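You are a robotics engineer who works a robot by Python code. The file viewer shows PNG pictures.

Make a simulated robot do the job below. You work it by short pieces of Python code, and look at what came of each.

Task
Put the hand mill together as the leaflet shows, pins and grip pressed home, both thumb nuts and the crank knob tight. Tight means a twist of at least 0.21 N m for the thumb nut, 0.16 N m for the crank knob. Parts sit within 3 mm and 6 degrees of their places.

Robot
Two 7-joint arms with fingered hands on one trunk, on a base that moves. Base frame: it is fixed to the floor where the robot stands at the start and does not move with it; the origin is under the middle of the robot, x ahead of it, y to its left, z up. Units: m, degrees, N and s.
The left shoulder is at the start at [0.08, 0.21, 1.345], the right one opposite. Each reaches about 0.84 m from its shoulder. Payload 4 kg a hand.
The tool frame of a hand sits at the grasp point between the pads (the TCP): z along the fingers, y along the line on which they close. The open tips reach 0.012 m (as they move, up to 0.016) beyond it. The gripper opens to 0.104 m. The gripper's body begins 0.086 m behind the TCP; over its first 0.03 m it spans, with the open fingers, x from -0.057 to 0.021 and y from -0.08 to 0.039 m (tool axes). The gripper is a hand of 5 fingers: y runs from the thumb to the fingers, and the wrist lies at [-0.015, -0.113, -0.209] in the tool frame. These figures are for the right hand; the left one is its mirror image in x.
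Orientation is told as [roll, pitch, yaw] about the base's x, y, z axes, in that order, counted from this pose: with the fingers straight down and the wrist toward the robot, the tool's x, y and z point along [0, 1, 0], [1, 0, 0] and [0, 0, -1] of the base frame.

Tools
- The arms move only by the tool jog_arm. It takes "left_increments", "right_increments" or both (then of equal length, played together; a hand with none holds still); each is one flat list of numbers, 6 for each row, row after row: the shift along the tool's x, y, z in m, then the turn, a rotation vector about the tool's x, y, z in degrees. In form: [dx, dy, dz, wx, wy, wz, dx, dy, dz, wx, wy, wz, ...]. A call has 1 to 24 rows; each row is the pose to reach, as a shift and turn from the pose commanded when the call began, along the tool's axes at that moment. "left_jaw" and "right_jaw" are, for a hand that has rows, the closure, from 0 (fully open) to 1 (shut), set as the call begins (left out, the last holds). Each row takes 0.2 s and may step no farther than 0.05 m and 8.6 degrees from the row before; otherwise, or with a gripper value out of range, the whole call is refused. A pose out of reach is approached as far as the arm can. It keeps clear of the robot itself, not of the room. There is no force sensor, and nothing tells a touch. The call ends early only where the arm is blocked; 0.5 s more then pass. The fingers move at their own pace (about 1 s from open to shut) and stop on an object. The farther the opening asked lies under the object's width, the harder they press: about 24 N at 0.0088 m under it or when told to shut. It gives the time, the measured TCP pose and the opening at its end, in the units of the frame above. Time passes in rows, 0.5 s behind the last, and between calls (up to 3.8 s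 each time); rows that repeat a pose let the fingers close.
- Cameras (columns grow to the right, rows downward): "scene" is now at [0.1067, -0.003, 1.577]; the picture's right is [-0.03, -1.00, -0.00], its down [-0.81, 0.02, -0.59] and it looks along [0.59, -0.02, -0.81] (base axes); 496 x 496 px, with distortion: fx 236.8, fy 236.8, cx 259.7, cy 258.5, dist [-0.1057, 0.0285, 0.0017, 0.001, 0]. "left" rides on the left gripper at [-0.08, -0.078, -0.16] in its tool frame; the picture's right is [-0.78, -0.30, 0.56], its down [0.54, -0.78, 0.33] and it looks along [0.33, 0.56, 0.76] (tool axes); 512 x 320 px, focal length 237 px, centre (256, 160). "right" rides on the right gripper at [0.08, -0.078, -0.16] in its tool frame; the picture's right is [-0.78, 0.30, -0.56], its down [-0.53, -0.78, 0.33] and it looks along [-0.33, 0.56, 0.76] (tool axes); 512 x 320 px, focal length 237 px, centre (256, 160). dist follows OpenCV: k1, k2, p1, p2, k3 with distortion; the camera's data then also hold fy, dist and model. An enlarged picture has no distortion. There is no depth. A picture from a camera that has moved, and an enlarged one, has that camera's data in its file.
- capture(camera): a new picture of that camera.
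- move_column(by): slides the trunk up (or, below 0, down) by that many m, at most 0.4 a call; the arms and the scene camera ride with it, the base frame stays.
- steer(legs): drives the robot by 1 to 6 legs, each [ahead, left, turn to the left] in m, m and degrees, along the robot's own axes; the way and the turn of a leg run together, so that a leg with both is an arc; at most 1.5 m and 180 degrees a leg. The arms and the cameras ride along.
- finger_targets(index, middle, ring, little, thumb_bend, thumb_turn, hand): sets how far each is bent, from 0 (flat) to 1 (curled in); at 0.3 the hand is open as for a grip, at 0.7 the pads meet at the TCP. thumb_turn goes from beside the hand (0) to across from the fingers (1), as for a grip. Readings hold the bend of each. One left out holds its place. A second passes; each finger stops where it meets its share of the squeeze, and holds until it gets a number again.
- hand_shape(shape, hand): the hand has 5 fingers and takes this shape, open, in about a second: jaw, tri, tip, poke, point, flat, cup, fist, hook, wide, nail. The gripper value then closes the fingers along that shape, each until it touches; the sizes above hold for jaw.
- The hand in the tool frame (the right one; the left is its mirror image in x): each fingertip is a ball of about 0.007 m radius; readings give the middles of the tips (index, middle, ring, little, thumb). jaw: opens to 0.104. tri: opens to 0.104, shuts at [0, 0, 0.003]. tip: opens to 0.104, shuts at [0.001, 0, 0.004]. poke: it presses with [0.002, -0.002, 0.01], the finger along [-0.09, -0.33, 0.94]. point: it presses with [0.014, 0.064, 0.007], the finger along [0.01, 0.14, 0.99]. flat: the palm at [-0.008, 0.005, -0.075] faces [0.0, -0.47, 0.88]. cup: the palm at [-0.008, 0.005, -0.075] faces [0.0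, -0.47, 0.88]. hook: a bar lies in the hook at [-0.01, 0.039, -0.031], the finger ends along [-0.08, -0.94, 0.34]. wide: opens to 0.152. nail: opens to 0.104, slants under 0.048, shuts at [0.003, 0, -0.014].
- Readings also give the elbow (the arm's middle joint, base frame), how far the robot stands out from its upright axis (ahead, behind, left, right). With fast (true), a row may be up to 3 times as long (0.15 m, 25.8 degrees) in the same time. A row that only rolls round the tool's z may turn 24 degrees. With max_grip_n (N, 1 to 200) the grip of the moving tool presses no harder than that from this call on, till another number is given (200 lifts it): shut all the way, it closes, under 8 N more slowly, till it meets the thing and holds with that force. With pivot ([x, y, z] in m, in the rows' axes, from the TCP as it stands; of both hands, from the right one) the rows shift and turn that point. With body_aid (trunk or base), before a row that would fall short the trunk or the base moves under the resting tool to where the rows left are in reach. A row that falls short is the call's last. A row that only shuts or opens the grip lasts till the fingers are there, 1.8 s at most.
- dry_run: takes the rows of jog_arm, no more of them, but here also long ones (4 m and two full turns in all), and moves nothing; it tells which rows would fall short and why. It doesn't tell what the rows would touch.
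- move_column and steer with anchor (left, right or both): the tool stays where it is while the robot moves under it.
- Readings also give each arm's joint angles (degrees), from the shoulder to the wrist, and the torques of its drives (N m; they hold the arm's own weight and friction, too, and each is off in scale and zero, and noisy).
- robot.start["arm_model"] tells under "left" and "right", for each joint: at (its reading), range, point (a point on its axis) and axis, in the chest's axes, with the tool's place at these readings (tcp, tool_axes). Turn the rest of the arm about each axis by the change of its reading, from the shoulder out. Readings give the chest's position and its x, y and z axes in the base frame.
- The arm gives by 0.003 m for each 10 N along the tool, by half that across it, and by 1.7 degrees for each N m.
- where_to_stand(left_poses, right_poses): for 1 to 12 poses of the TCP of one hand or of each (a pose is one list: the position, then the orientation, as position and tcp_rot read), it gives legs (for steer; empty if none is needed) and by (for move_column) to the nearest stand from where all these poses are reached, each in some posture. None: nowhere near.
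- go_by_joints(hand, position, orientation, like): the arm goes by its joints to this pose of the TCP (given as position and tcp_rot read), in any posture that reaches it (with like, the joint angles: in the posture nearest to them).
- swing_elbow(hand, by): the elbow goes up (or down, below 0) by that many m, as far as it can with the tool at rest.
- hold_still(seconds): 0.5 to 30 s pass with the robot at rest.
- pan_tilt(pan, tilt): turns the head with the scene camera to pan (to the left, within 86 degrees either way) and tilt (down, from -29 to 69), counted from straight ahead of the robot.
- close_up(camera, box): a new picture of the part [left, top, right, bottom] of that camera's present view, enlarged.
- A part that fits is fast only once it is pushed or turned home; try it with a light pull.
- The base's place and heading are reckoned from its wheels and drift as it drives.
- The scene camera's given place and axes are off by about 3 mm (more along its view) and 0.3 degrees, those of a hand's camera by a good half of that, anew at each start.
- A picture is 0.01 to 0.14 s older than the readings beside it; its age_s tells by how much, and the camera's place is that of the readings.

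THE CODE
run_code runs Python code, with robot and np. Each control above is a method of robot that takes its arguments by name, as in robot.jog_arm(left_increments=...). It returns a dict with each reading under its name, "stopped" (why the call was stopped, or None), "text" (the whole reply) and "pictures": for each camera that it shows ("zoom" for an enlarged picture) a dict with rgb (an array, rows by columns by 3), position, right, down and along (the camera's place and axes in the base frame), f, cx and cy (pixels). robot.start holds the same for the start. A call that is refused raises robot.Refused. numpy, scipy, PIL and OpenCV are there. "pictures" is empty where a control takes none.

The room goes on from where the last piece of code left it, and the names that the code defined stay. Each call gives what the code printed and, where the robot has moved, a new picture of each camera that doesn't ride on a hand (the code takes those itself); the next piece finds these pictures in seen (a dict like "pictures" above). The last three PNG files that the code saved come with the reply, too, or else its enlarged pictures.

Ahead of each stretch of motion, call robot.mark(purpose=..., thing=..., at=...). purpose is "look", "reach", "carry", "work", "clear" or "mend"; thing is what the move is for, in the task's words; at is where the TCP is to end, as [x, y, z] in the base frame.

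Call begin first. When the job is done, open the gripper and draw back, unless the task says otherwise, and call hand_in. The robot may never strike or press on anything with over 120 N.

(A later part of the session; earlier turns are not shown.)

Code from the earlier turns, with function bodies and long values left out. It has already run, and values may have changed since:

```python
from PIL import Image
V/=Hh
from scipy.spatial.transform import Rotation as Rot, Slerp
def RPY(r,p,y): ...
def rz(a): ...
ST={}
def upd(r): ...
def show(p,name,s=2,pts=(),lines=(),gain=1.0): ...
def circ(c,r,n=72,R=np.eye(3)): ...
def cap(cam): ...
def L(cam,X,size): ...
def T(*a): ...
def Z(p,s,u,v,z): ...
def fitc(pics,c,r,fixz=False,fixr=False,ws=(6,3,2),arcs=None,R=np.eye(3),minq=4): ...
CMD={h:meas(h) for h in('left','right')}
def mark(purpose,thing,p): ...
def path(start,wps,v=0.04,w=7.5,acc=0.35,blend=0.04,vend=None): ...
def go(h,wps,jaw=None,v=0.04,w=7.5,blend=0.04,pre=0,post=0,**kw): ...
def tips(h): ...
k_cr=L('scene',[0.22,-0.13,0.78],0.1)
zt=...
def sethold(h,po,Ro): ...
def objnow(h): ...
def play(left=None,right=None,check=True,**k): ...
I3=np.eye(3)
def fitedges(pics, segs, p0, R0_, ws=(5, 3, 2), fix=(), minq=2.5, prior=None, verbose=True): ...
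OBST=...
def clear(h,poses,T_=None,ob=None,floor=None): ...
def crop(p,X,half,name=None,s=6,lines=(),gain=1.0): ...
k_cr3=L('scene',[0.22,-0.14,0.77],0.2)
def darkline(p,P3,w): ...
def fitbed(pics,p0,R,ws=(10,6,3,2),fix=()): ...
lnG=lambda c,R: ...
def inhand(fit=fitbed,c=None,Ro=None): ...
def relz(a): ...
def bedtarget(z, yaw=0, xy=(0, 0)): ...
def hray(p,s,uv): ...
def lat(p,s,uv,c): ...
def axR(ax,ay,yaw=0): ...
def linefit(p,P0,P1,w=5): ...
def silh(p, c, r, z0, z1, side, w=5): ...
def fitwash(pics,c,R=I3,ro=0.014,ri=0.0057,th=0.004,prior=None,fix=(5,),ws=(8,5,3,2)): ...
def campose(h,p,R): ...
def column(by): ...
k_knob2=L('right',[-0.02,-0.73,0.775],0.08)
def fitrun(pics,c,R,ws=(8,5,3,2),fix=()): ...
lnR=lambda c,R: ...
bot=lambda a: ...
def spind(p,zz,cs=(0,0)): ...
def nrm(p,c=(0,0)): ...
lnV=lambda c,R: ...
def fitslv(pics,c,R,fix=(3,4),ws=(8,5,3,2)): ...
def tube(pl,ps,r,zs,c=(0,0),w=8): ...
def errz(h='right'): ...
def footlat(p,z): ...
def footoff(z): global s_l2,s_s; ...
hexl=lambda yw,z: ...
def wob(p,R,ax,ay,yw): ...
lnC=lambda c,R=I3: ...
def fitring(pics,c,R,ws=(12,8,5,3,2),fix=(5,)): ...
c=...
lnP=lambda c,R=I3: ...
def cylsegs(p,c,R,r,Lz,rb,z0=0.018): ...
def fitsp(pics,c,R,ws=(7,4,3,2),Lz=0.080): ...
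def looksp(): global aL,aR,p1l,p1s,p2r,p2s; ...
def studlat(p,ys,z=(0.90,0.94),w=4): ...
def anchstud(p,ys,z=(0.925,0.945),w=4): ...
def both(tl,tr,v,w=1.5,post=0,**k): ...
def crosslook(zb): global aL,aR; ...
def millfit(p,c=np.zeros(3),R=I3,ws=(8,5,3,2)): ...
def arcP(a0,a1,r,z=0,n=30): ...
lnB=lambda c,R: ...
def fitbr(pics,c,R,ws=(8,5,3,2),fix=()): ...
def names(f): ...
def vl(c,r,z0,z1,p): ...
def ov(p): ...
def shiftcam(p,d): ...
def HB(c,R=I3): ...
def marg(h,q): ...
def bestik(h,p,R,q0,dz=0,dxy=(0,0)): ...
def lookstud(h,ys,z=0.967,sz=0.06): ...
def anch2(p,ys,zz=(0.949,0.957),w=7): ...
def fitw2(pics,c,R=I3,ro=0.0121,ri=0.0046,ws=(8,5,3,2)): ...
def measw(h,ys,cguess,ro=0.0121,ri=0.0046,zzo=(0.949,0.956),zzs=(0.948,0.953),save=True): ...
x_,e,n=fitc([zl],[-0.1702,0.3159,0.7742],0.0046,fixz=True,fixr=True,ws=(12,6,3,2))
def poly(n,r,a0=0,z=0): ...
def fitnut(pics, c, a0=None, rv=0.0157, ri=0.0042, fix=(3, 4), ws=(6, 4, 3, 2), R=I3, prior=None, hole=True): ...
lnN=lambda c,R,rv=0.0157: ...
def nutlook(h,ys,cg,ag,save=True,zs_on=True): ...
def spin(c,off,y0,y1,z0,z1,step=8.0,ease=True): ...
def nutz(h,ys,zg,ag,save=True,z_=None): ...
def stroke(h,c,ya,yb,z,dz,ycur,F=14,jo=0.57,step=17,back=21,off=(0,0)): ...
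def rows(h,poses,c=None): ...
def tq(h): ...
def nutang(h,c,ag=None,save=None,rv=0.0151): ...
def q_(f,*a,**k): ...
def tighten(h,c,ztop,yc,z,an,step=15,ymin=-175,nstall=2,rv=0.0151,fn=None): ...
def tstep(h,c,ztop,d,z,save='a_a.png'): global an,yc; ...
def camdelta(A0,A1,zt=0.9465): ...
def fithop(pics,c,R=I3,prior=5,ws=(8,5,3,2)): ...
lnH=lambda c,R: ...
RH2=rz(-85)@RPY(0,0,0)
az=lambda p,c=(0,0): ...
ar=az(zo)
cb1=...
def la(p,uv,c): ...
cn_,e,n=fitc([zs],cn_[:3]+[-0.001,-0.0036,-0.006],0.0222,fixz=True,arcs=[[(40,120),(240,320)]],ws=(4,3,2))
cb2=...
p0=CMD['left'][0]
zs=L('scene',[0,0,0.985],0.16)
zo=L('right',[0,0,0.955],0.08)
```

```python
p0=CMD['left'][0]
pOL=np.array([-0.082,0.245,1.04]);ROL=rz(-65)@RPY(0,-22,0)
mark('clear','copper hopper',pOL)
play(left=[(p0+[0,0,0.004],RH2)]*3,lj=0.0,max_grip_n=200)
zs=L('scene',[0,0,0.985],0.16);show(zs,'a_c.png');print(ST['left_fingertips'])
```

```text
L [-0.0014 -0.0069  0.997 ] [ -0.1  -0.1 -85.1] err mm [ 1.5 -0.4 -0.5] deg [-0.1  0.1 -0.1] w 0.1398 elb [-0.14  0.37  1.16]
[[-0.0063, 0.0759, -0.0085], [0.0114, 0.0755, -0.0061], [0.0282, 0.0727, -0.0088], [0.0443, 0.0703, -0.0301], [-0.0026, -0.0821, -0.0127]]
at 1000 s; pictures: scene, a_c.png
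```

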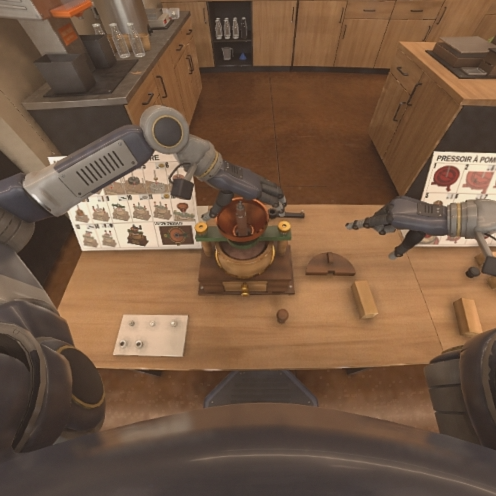

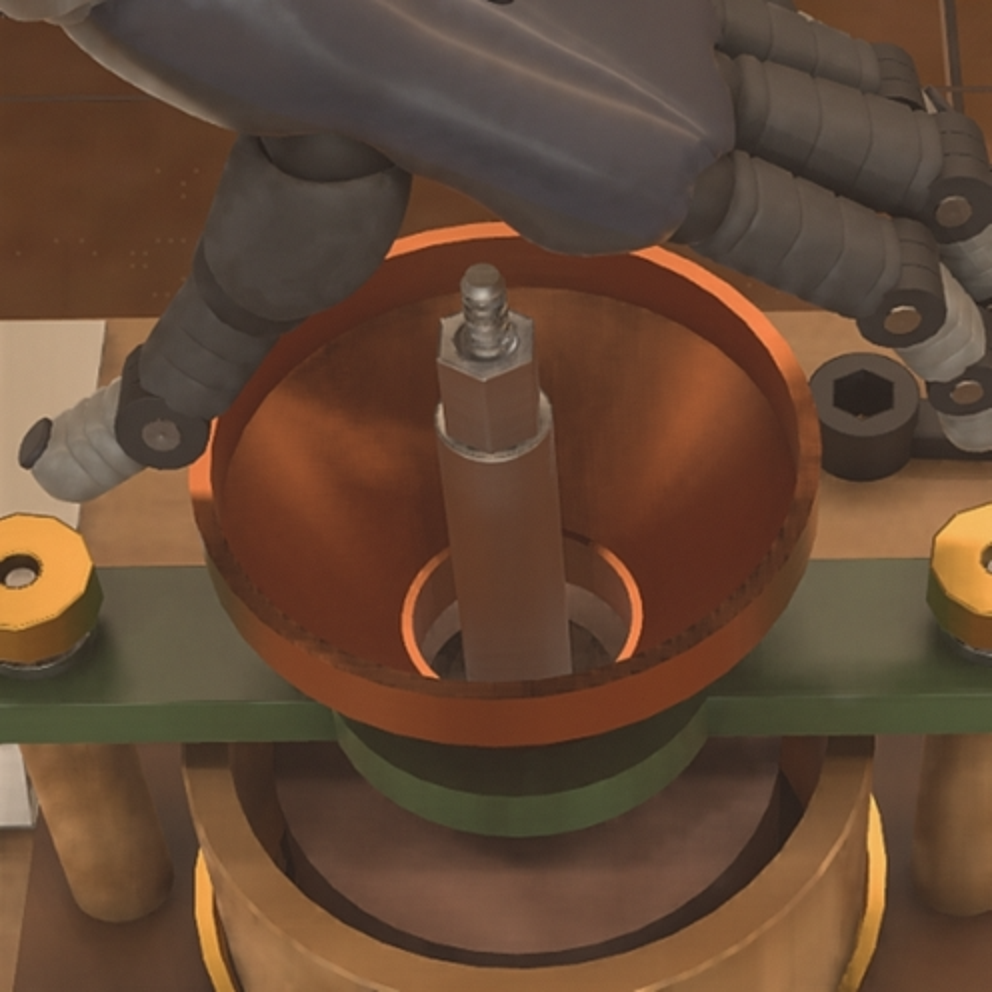

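```python
show(k_cr,'a_a.png');show(k_cr3,'a_b.png');show(k_knob2,'a_c.png');print(k_cr['position'],k_cr3['position'],k_knob2['position'])
```

```text
[-0.4239 -0.0197  1.5708] [-0.4244 -0.0203  1.4718] [-0.2397 -0.7266  1.026 ]
at 1000 s; pictures: a_a.png, a_b.png, a_c.png
```

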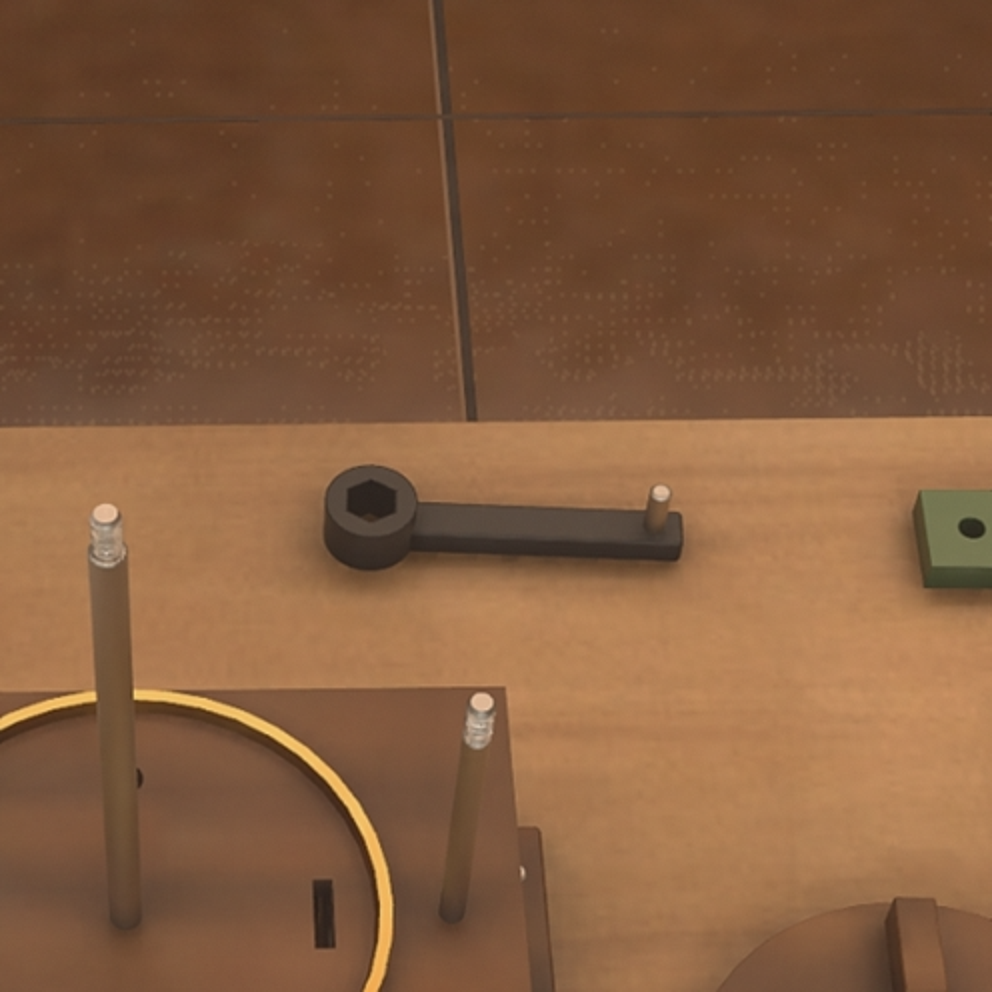

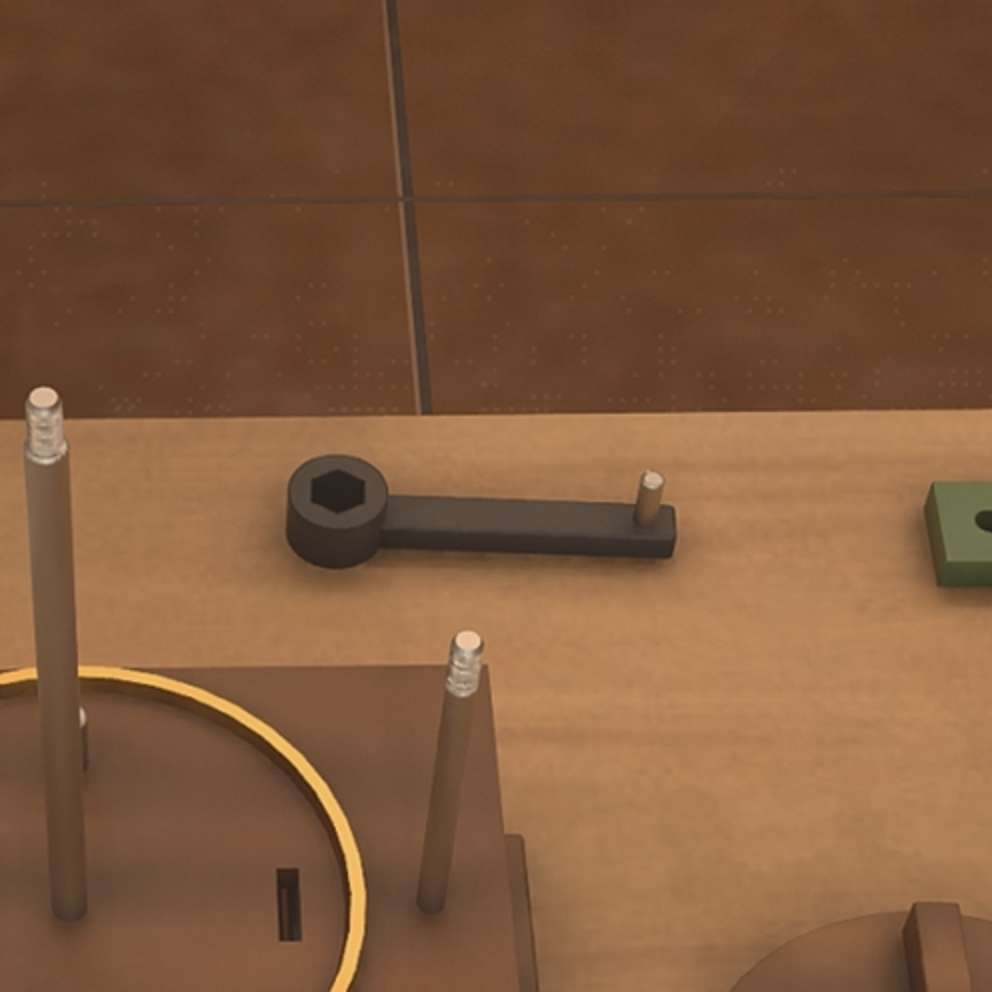

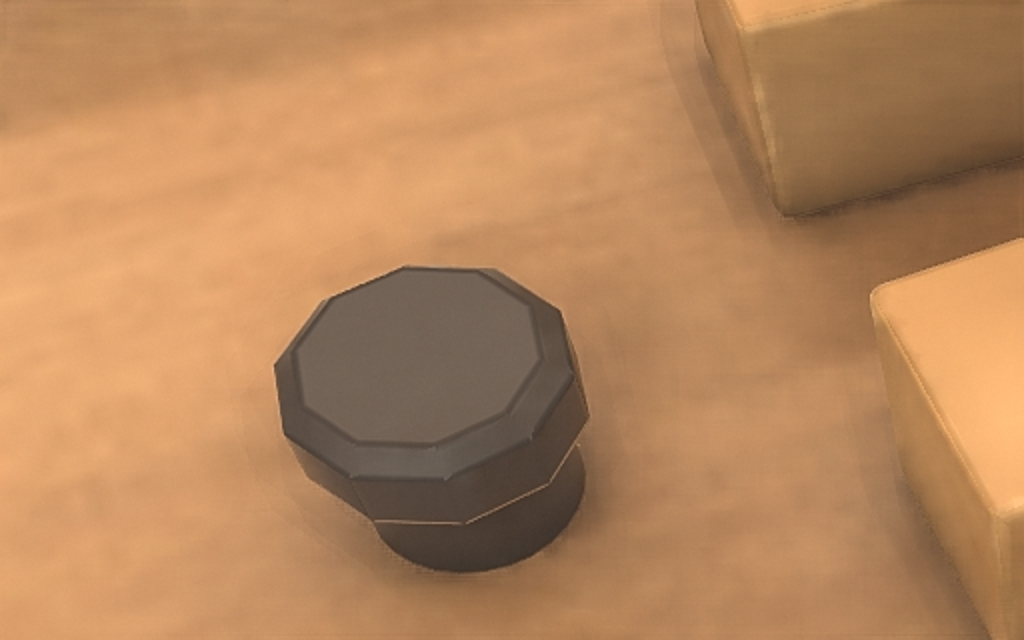

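```python
p0=CMD['left'][0]
wl=[(p0+[0,0,0.075],RH2),([-0.04,0.12,1.09],rz(-75)@RPY(0,-10,0)),(pOL,ROL)]
a=path(CMD['left'],wl,0.04,7.5,blend=0.035)
OBST['hopper']=([0,0,0.98],[0,0,0.985],0.06)
print(clear('left',a))
RC=rz(-3)@RPY(0,0,0);pc_=np.array([0.218,-0.12,0.815])
wr=[([0.08,-0.25,0.96],rz(25)@RPY(0,-8,0)),([0.205,-0.135,0.88],RC),(pc_,RC)]
b=path(CMD['right'],wr,0.04,7.5,blend=0.04);print(clear('right',b),len(a),len(b))
upd(robot.hand_shape(shape='tri',hand='right'))
mark('reach','crank',pc_-[0,0,0.042])
b=[CMD['right']]*2+b;n=max(len(a),len(b))
play(left=a+[a[-1]]*(n-len(a)),right=b+[b[-1]]*(n-len(b)),rj=0.66)
zr=L('right',[0.22,-0.125,0.775],0.13);show(zr,'a_r.png');zs=L('scene',[0,0,1.02],0.06);show(zs,'a_s.png');zl=L('left',[0,0,0.99],0.14);show(zl,'a_l.png')
```

```text
{'spindle': (0.0359, 'thumb', 0), 'studL': (0.0546, 'thumb', 0), 'studR': (0.048, 'f0', 0), 'sleeve': (0.0396, 'thumb', 0), 'hopper': (0.0155, 'thumb', 0)}
{'spindle': (0.0906, 'cam', 10), 'studL': (0.1606, 'cam', 14), 'studR': (0.0834, 'wrist', 14), 'sleeve': (0.0896, 'cam', 10), 'hopper': (0.0542, 'cam', 13)} 12 15
L [-0.0808  0.2435  1.0399] [ -0.1 -22.  -65.3] err mm [ 1.2 -1.5 -0.1] deg [-0.   0.1 -0.3] w 0.152 elb [-0.41  0.44  1.05]
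R [ 0.216  -0.1205  0.8154] [-0.1  0.1 -2.8] err mm [-2.  -0.5  0.4] deg [-0.1  0.1  0.2] w 0.0339 elb [-0.09 -0.34  1.12]
at 1008 s; pictures: scene, a_r.png, a_s.png, a_l.png
```

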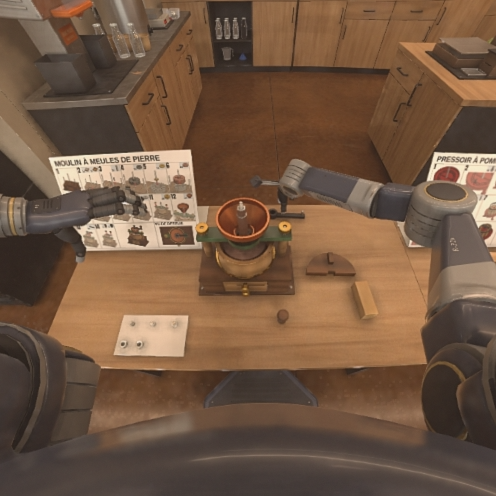

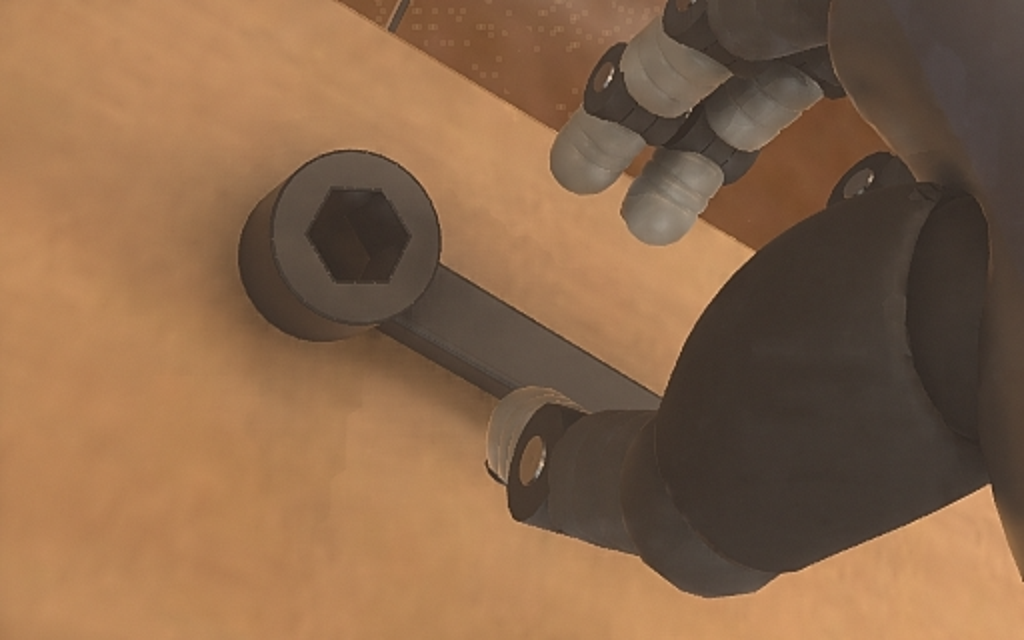

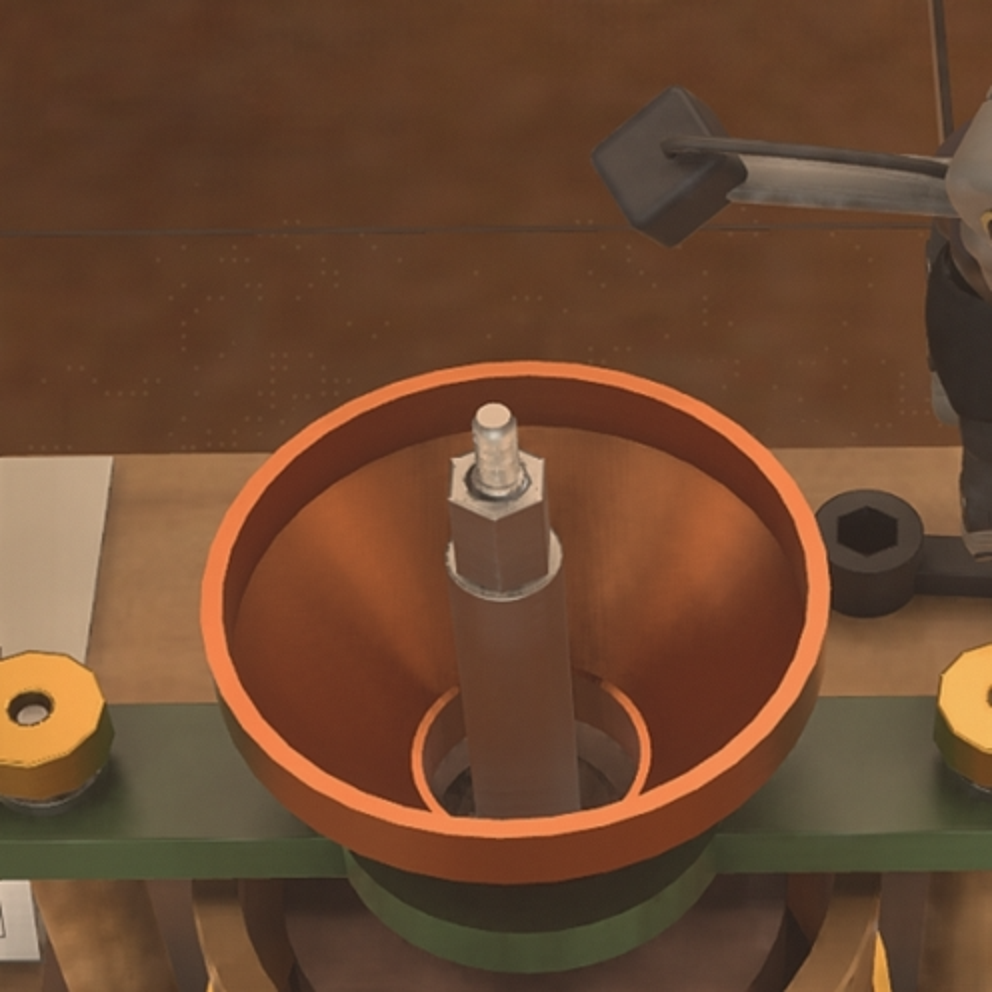

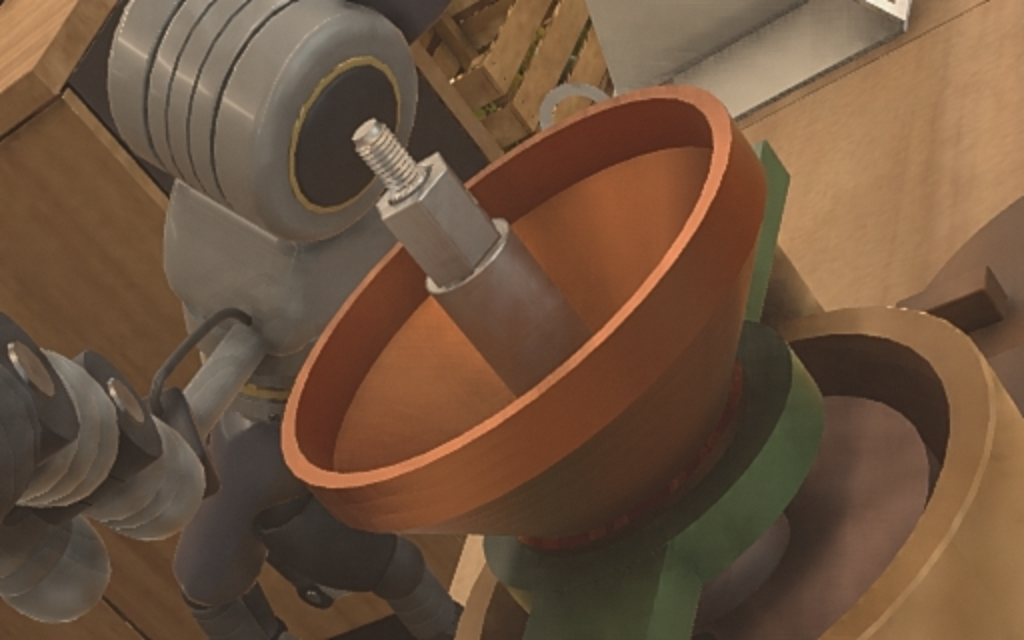

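```python
hubc=T(zr,2,356,237,zs,2,867,531);print(hubc)
hubc=np.array(hubc[0] if isinstance(hubc,tuple) else hubc)
x_,e,n=fitc([zr,zs],hubc,0.016,ws=(4,3,2));print(x_,e,n)
zt=x_[2]
V=np.array([Z(zr,2,u,v,zt) for u,v in[(331,187),(379,189),(411,235),(388,283),(337,283),(305,234)]]);c=V.mean(0);print('hex',np.round(c,4),np.round(np.linalg.norm(V-c,axis=1),4),np.round(np.degrees(np.arctan2(V[:,1]-c[1],V[:,0]-c[0])),1))
for zz in(0.7685,0.7695,0.7705):
    E=np.array([Z(zr,2,u,v,zz) for u,v in[(440,263),(660,398),(393,317),(520,388)]]);print(zz,np.round(E-c,4)[:,:2].tolist())
print('bottom edge',[np.round(Z(zr,2,u,v,0.7605)-c,4)[:2] for u,v in[(377,328),(497,398)]])
ch_,Rh_=fitedges([zs,zl],[[circ([0,0,0],0.0553,120),circ([0,0,0],0.0598,120)]]*2,[0,-0.001,1.002],I3,ws=(6,4,2),fix=(5,),minq=4)
H6=poly(6,0.0098)
chx,Rhx=fitedges([zs,zl],[[[H6[i],H6[i+1]] for i in range(6)]]*2,[0,0,1.0295],I3,ws=(4,3,2),fix=(3,4),minq=3)
show(zs,'a_s.png',lines=[circ(ch_,0.0553,R=Rh_),circ(ch_,0.0598,R=Rh_),chx+H6@Rhx.T]);crop(zl,[0,0,1.025],60,'a_l.png',s=8,lines=[chx+H6@Rhx.T,chx-[0,0,0.02]+H6@Rhx.T])
```

```text
Traceback (most recent call last):
  File "code294", line 1, in <module>
    hubc=T(zr,2,356,237,zs,2,867,531);print(hubc)
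  File "code25", line 13, in T
    return tri(*[(p,(u+0.5)/s-0.5,(v+0.5)/s-0.5) for p,s,u,v in a])
                                                     ^^^^^^^
ValueError: too many values to unpack (expected 4)
at 1008 s; pictures: none, as the robot has not moved
```

```python
hubc=T((zr,2,356,237),(zs,2,867,531));print(hubc)
hubc=np.array(hubc[0] if isinstance(hubc,tuple) else hubc)
x_,e,n=fitc([zr,zs],hubc,0.016,ws=(4,3,2));print(x_,e,n)
zt=x_[2]
V=np.array([Z(zr,2,u,v,zt) for u,v in[(331,187),(379,189),(411,235),(388,283),(337,283),(305,234)]]);c=V.mean(0);print('hex',np.round(c,4),np.round(np.linalg.norm(V-c,axis=1),4),np.round(np.degrees(np.arctan2(V[:,1]-c[1],V[:,0]-c[0])),1))
for zz in(0.7685,0.7695,0.7705):
    E=np.array([Z(zr,2,u,v,zz) for u,v in[(440,263),(660,398),(393,317),(520,388)]]);print(zz,np.round(E-c,4)[:,:2].tolist())
print('bottom edge',[np.round(Z(zr,2,u,v,0.7605)-c,4)[:2] for u,v in[(377,328),(497,398)]])
ch_,Rh_=fitedges([zs,zl],[[circ([0,0,0],0.0553,120),circ([0,0,0],0.0598,120)]]*2,[0,-0.001,1.002],I3,ws=(6,4,2),fix=(5,),minq=4)
H6=poly(6,0.0098)
chx,Rhx=fitedges([zs,zl],[[[H6[i],H6[i+1]] for i in range(6)]]*2,[0,0,1.0295],I3,ws=(4,3,2),fix=(3,4),minq=3)
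show(zs,'a_s.png',lines=[circ(ch_,0.0553,R=Rh_),circ(ch_,0.0598,R=Rh_),chx+H6@Rhx.T]);crop(zl,[0,0,1.025],60,'a_l.png',s=8,lines=[chx+H6@Rhx.T,chx-[0,0,0.02]+H6@Rhx.T])
```

```text
(array([ 0.2199, -0.0876,  0.7764]), [0.0003, 0.0003])
[ 0.2217 -0.0886  0.7751  0.0168] 0.51 239
hex [ 0.2213 -0.0887  0.7751] [0.0106 0.0103 0.0107 0.0108 0.0104 0.0106] [  56.1    0.5  -62.8 -123.6  179.2  116.7]
0.7685 [[0.0053, -0.0195], [0.0012, -0.079], [-0.0092, -0.0146], [-0.0107, -0.0455]]
0.7695 [[0.0049, -0.0192], [0.0008, -0.0784], [-0.0095, -0.0142], [-0.0111, -0.0451]]
0.7705 [[0.0045, -0.0188], [0.0004, -0.0777], [-0.0099, -0.0139], [-0.0114, -0.0446]]
bottom edge [array([-0.0099, -0.0149]), array([-0.0121, -0.045 ])]
fit [-0.0004 -0.0017  0.9996] [0.14 0.38 0.  ] med 0.39 471
fit [-0.0006 -0.0005  1.0305] [0.  0.  1.6] med 0.71 240
crop origin 1191 318 scale 8
at 1008 s; pictures: a_s.png, a_l.png
```

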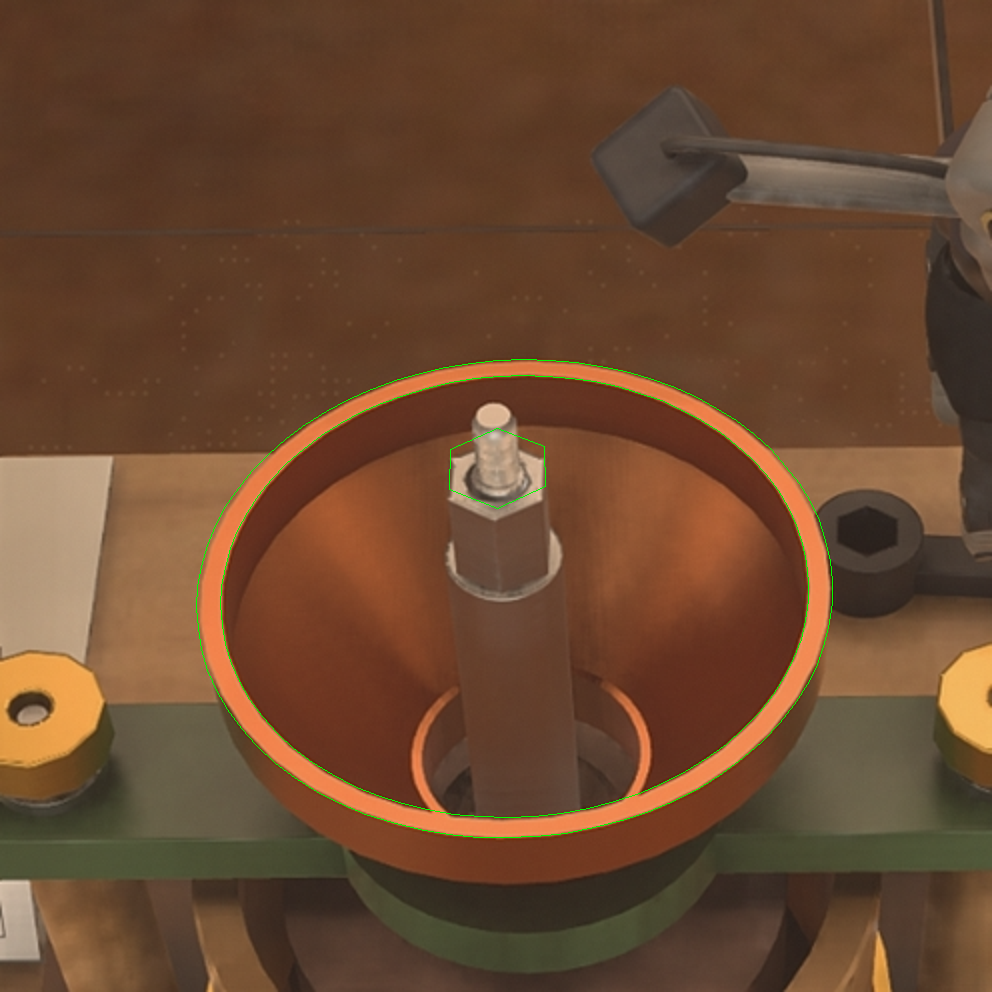

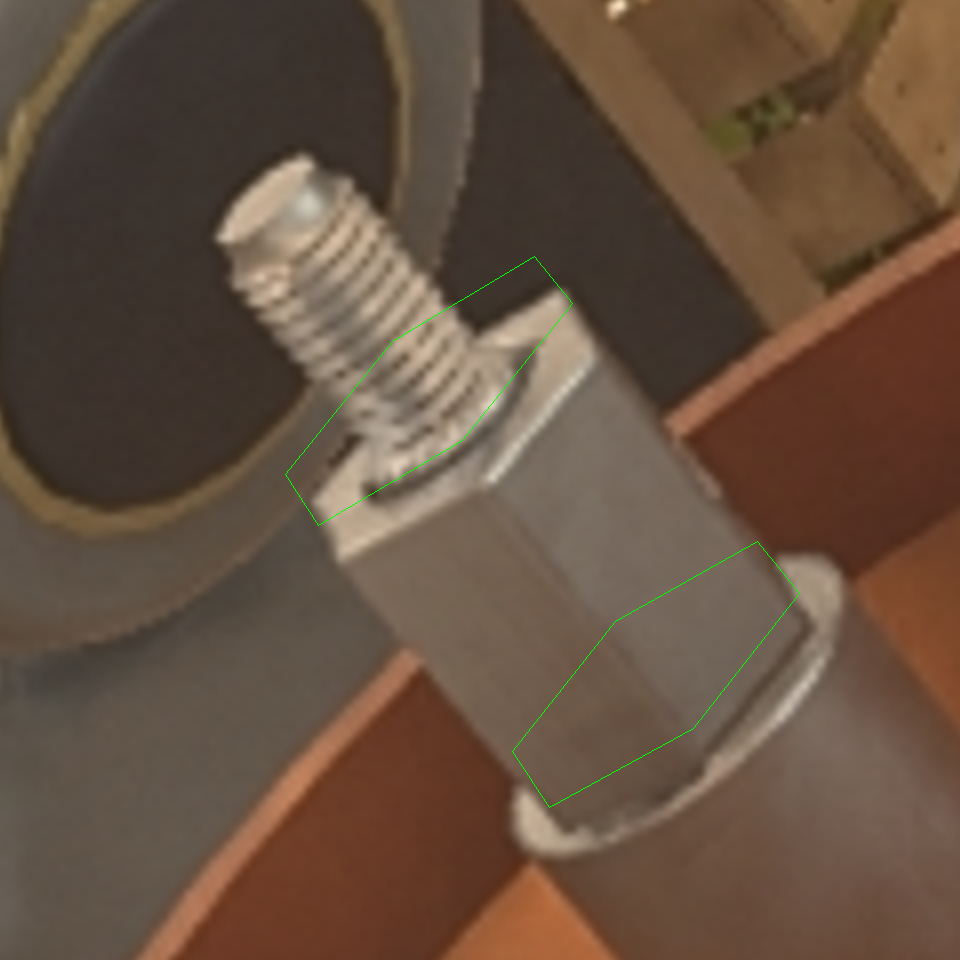

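```python
chx,Rhx=fitedges([zs,zl],[[[H6[i],H6[i+1]] for i in range(6)]]*2,[-0.0005,-0.0005,1.0277],rz(1),ws=(2,2),fix=(3,4),minq=3)
HC=poly(6,0.0106)
CSEG=[circ([0,0,0],0.0168,72)]+[[HC[i],HC[i+1]] for i in range(6)]+[[[0.0074,-0.02,-0.0068],[0.0074,-0.075,-0.0068]],[[-0.0074,-0.018,-0.0068],[-0.0074,-0.045,-0.0068]]]
def fitcr(pics,c,R,fix=(),ws=(6,4,2),prior=None,segs=None):
    c,R=fitedges(pics,segs or [CSEG]*len(pics),c,R,ws=ws,fix=fix,minq=2.5,prior=prior,verbose=False)
    print('crank',np.round(c,4),'yaw',round(Rot.from_matrix(R).as_euler('zyx',degrees=True)[0],1),'axis',np.round(np.degrees(R[:2,2]),1));return c,R
lnC=lambda c,R:[c+np.array(S)@R.T for S in CSEG]
cC,RCr=fitcr([zr],np.array([0.2215,-0.0887,0.7753]),rz(-3.2),fix=(2,3,4))
RC=RCr@RPY(0,0,0);pgC=cC+RCr@np.array([0,-0.033,0]);pgC[2]=0.7722;pgC[0]+=0.0008
go('right',[(pgC+[0,0,0.015],RC),(pgC,RC)],v=0.016,blend=0.005)
zr=L('right',[0.22,-0.11,0.772],0.09);cC2,RCr2=fitcr([zr],cC,RCr,fix=(2,3,4));t=tips('right')[[0,1,4]]
print(np.round((t-cC2)@RCr2,4),t[:,2]);show(zr,'a_r.png',lines=lnC(cC2,RCr2),pts=t)
```

```text
fit [-0.0009  0.0001  1.0279] [ 0.    0.   -1.38] med 0.46 298
crank [ 0.2213 -0.0887  0.7753] yaw -4.5 axis [0. 0.]
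R [ 0.2175 -0.1215  0.7725] [ 0.   0.3 -4.2] err mm [-2.   0.1  0.3] deg [0.  0.3 0.3] w 0.0339 elb [-0.1  -0.32  1.09]
crank [ 0.2226 -0.0891  0.7753] yaw -4.5 axis [0. 0.]
[[ 0.022  -0.0236 -0.0062]
 [ 0.0216 -0.0414 -0.0061]
 [-0.0291 -0.0328 -0.0057]] [0.7691 0.7692 0.7696]
at 1009 s; pictures: scene, a_r.png
```

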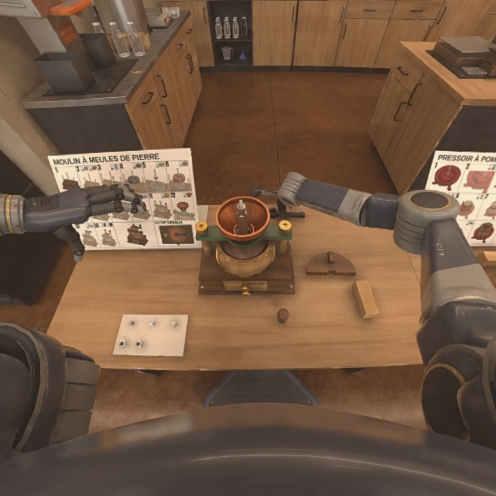

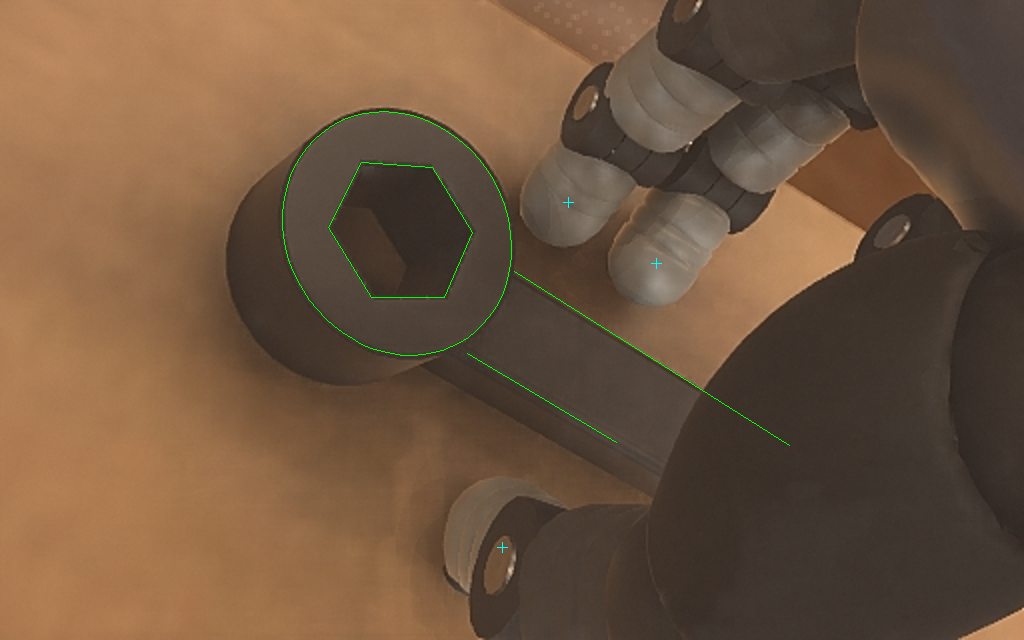

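```python
CSEG=[circ([0,0,0],0.0169,72)]+[[HC[i],HC[i+1]] for i in range(6)]+[[[0.0076,-0.02,-0.0082],[0.0076,-0.06,-0.0082]],[[-0.0076,-0.018,-0.0082],[-0.0076,-0.045,-0.0082]]]
p1=CMD['right'][0]+[0.0026,0,-0.0017]
play(right=[(p1,RC)]*2);print(np.round(tips('right')[[0,1,4],2],4))
play(right=[(p1,RC)]*3,rj=1.0,max_grip_n=200)
zr=L('right',[0.22,-0.11,0.772],0.09);cC2,RCr2=fitcr([zr],np.array([0.222,-0.0886,0.7765]),RCr,fix=(2,3,4),ws=(10,6,3,2));t=tips('right')[[0,1,4]]
print(np.round((t-cC2)@RCr2,4),t[:,2],ST['right_bend']);show(zr,'a_r.png',lines=lnC(cC2,RCr2),pts=t)
```

```text
R [ 0.2223 -0.1208  0.7732] [ 0.   0.2 -4.2] err mm [0.2 0.8 2.7] deg [0.  0.2 0.3] w 0.0337 elb [-0.1  -0.32  1.09]
[0.7694 0.7699 0.7703]
R [ 0.2214 -0.1224  0.7724] [ 0.   0.2 -4.2] err mm [-0.7 -0.8  1.9] deg [0.  0.2 0.3] w 0.0074 elb [-0.09 -0.33  1.09]
crank [ 0.2221 -0.0881  0.7765] yaw -4.2 axis [0. 0.]
[[ 0.0127 -0.0252 -0.0092]
 [ 0.0133 -0.0435 -0.0094]
 [-0.0151 -0.0339 -0.0076]] [0.7673 0.7671 0.7689] [0.65, 0.66, 0.95, 0.96, 0.65, 1.0]
at 1011 s; pictures: scene, a_r.png
```

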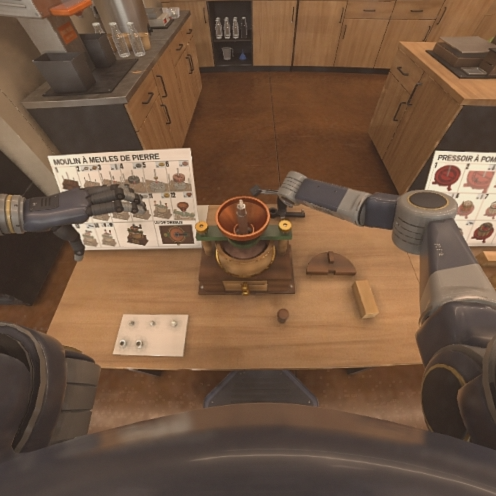

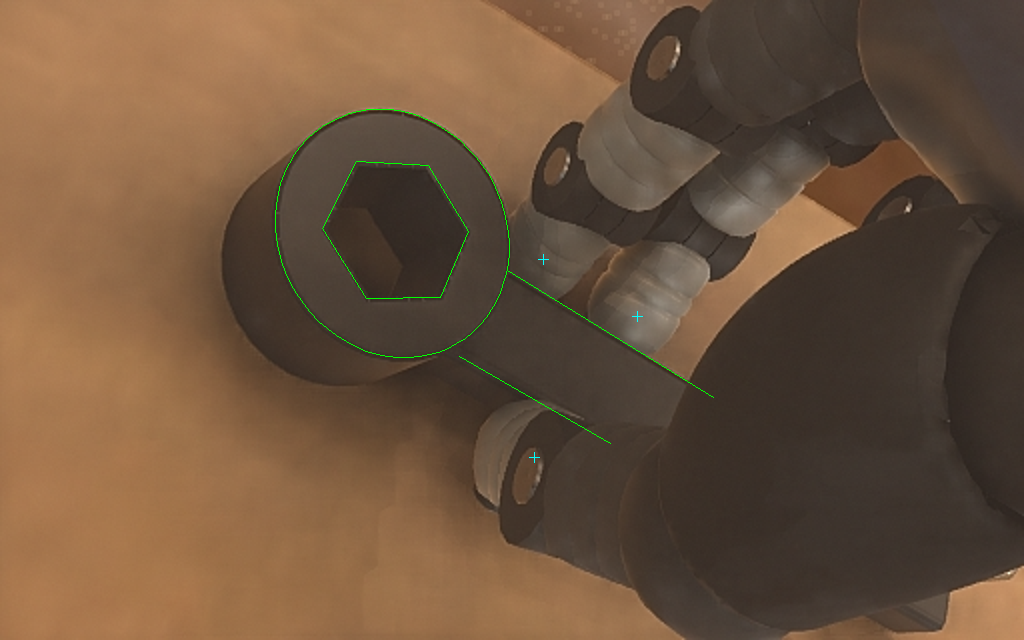

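```python
sethold('right',cC2,RCr2)
mark('carry','crank',[0,-0.034,1.02])
go('right',[(CMD['right'][0]+[0,0,0.027],RC)],v=0.012)
c3,R3=objnow('right');zr=L('right',c3+[0,-0.02,0],0.09);c4,R4=fitcr([zr],c3,R3,prior=6,ws=(12,8,4,2));t=tips('right')[[0,1,4]]
print(c3,np.round((t-c4)@R4,4),ST['right_bend']);show(zr,'a_r.png',lines=lnC(c4,R4),pts=t)
zs=L('scene',c3+[0,-0.05,0],0.12);show(zs,'a_s.png',lines=lnC(c4,R4))
```

```text
R [ 0.2219 -0.1222  0.7968] [ 0.   0.3 -4.2] err mm [-0.2 -0.6 -0.7] deg [0.  0.3 0.3] w 0.0075 elb [-0.1  -0.33  1.1 ]
crank [ 0.2217 -0.0894  0.8053] yaw -2.2 axis [ 1.3 -4.2]
[ 0.2226 -0.0879  0.8009] [[ 0.0125 -0.0254 -0.0104]
 [ 0.0114 -0.0474 -0.0081]
 [-0.0129 -0.0345 -0.0095]] [0.67, 0.68, 1.0, 1.0, 0.65, 1.0]
at 1012 s; pictures: scene, a_r.png, a_s.png
```

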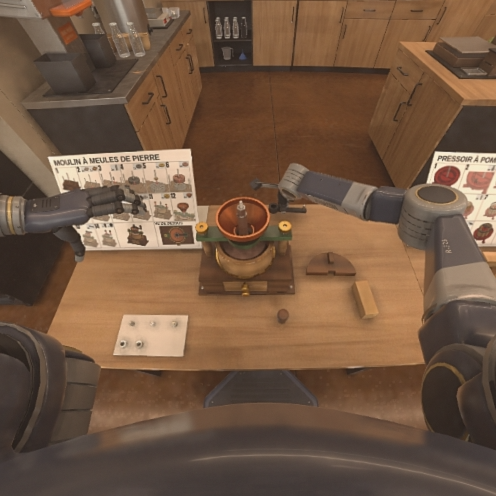

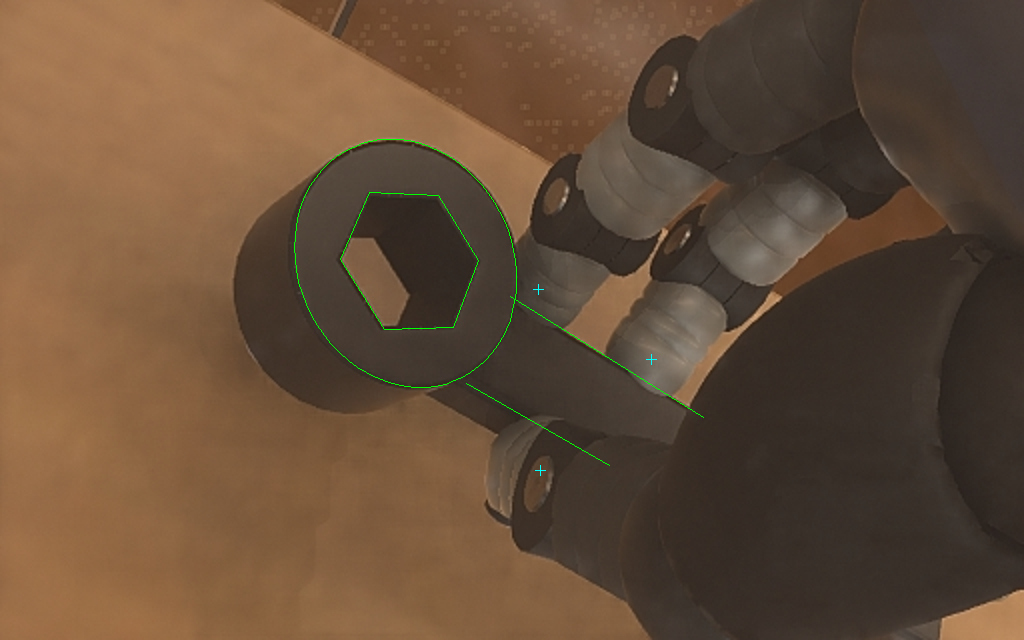

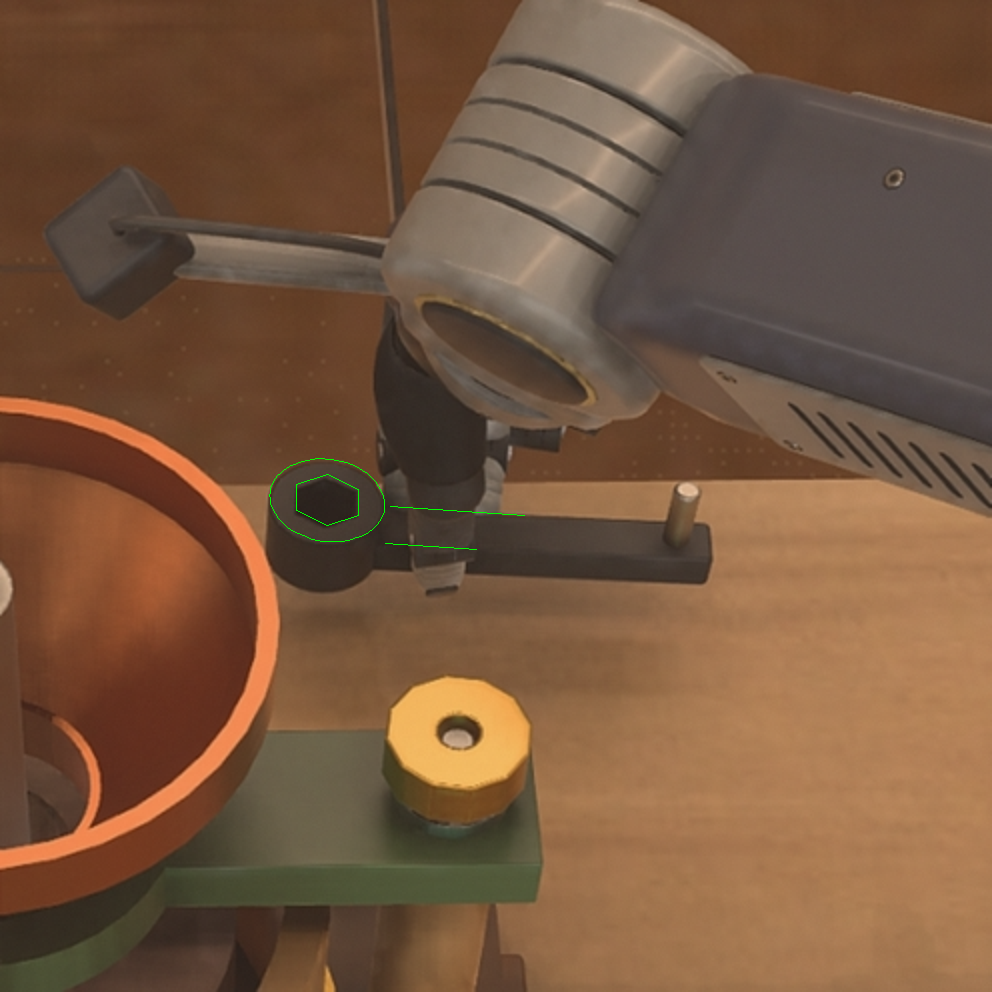

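```python
sethold('right',c4,R4);A0=cap('right')
go('right',[(CMD['right'][0]+[-0.025,-0.02,0.004],RC)],v=0.012)
c3,R3=objnow('right');zr=L('right',c3+[0,-0.02,0],0.09);zs=L('scene',c3+[0,-0.05,0],0.12)
c5,R5=fitcr([zr],c3,R3,prior=6,ws=(12,8,4,2));t=tips('right')[[0,1,4]]
print(c3,np.round((t-c5)@R5,4),ST['right_bend']);show(zr,'a_r.png',lines=lnC(c5,R5),pts=t)
A1=cap('right');a0=crop(A0,A0['position']+A0['along']*0.2,75,None,s=5);
im=Image.new('RGB',(1400,600));im.paste(show(A0,None,5).crop((850,650,1550,1250)),(0,0));im.paste(show(A1,None,5).crop((850,650,1550,1250)),(700,0));im.save('a_b.png');show(zs,'a_s.png',lines=lnC(c5,R5))
```

```text
R [ 0.1975 -0.1415  0.8017] [ 0.   0.2 -4.2] err mm [0.5 0.1 0.2] deg [0.  0.2 0.3] w 0.007 elb [-0.1  -0.37  1.11]
crank [ 0.1959 -0.1098  0.8102] yaw -0.2 axis [ 2.5 -5.9]
[ 0.1974 -0.1086  0.8102] [[ 0.0133 -0.0249 -0.0095]
 [ 0.0124 -0.0435 -0.0071]
 [-0.0131 -0.033  -0.0086]] [0.68, 0.67, 1.0, 1.0, 0.65, 1.0]
crop origin 907 427 scale 5
at 1014 s; pictures: scene, a_r.png, a_b.png, a_s.png
```

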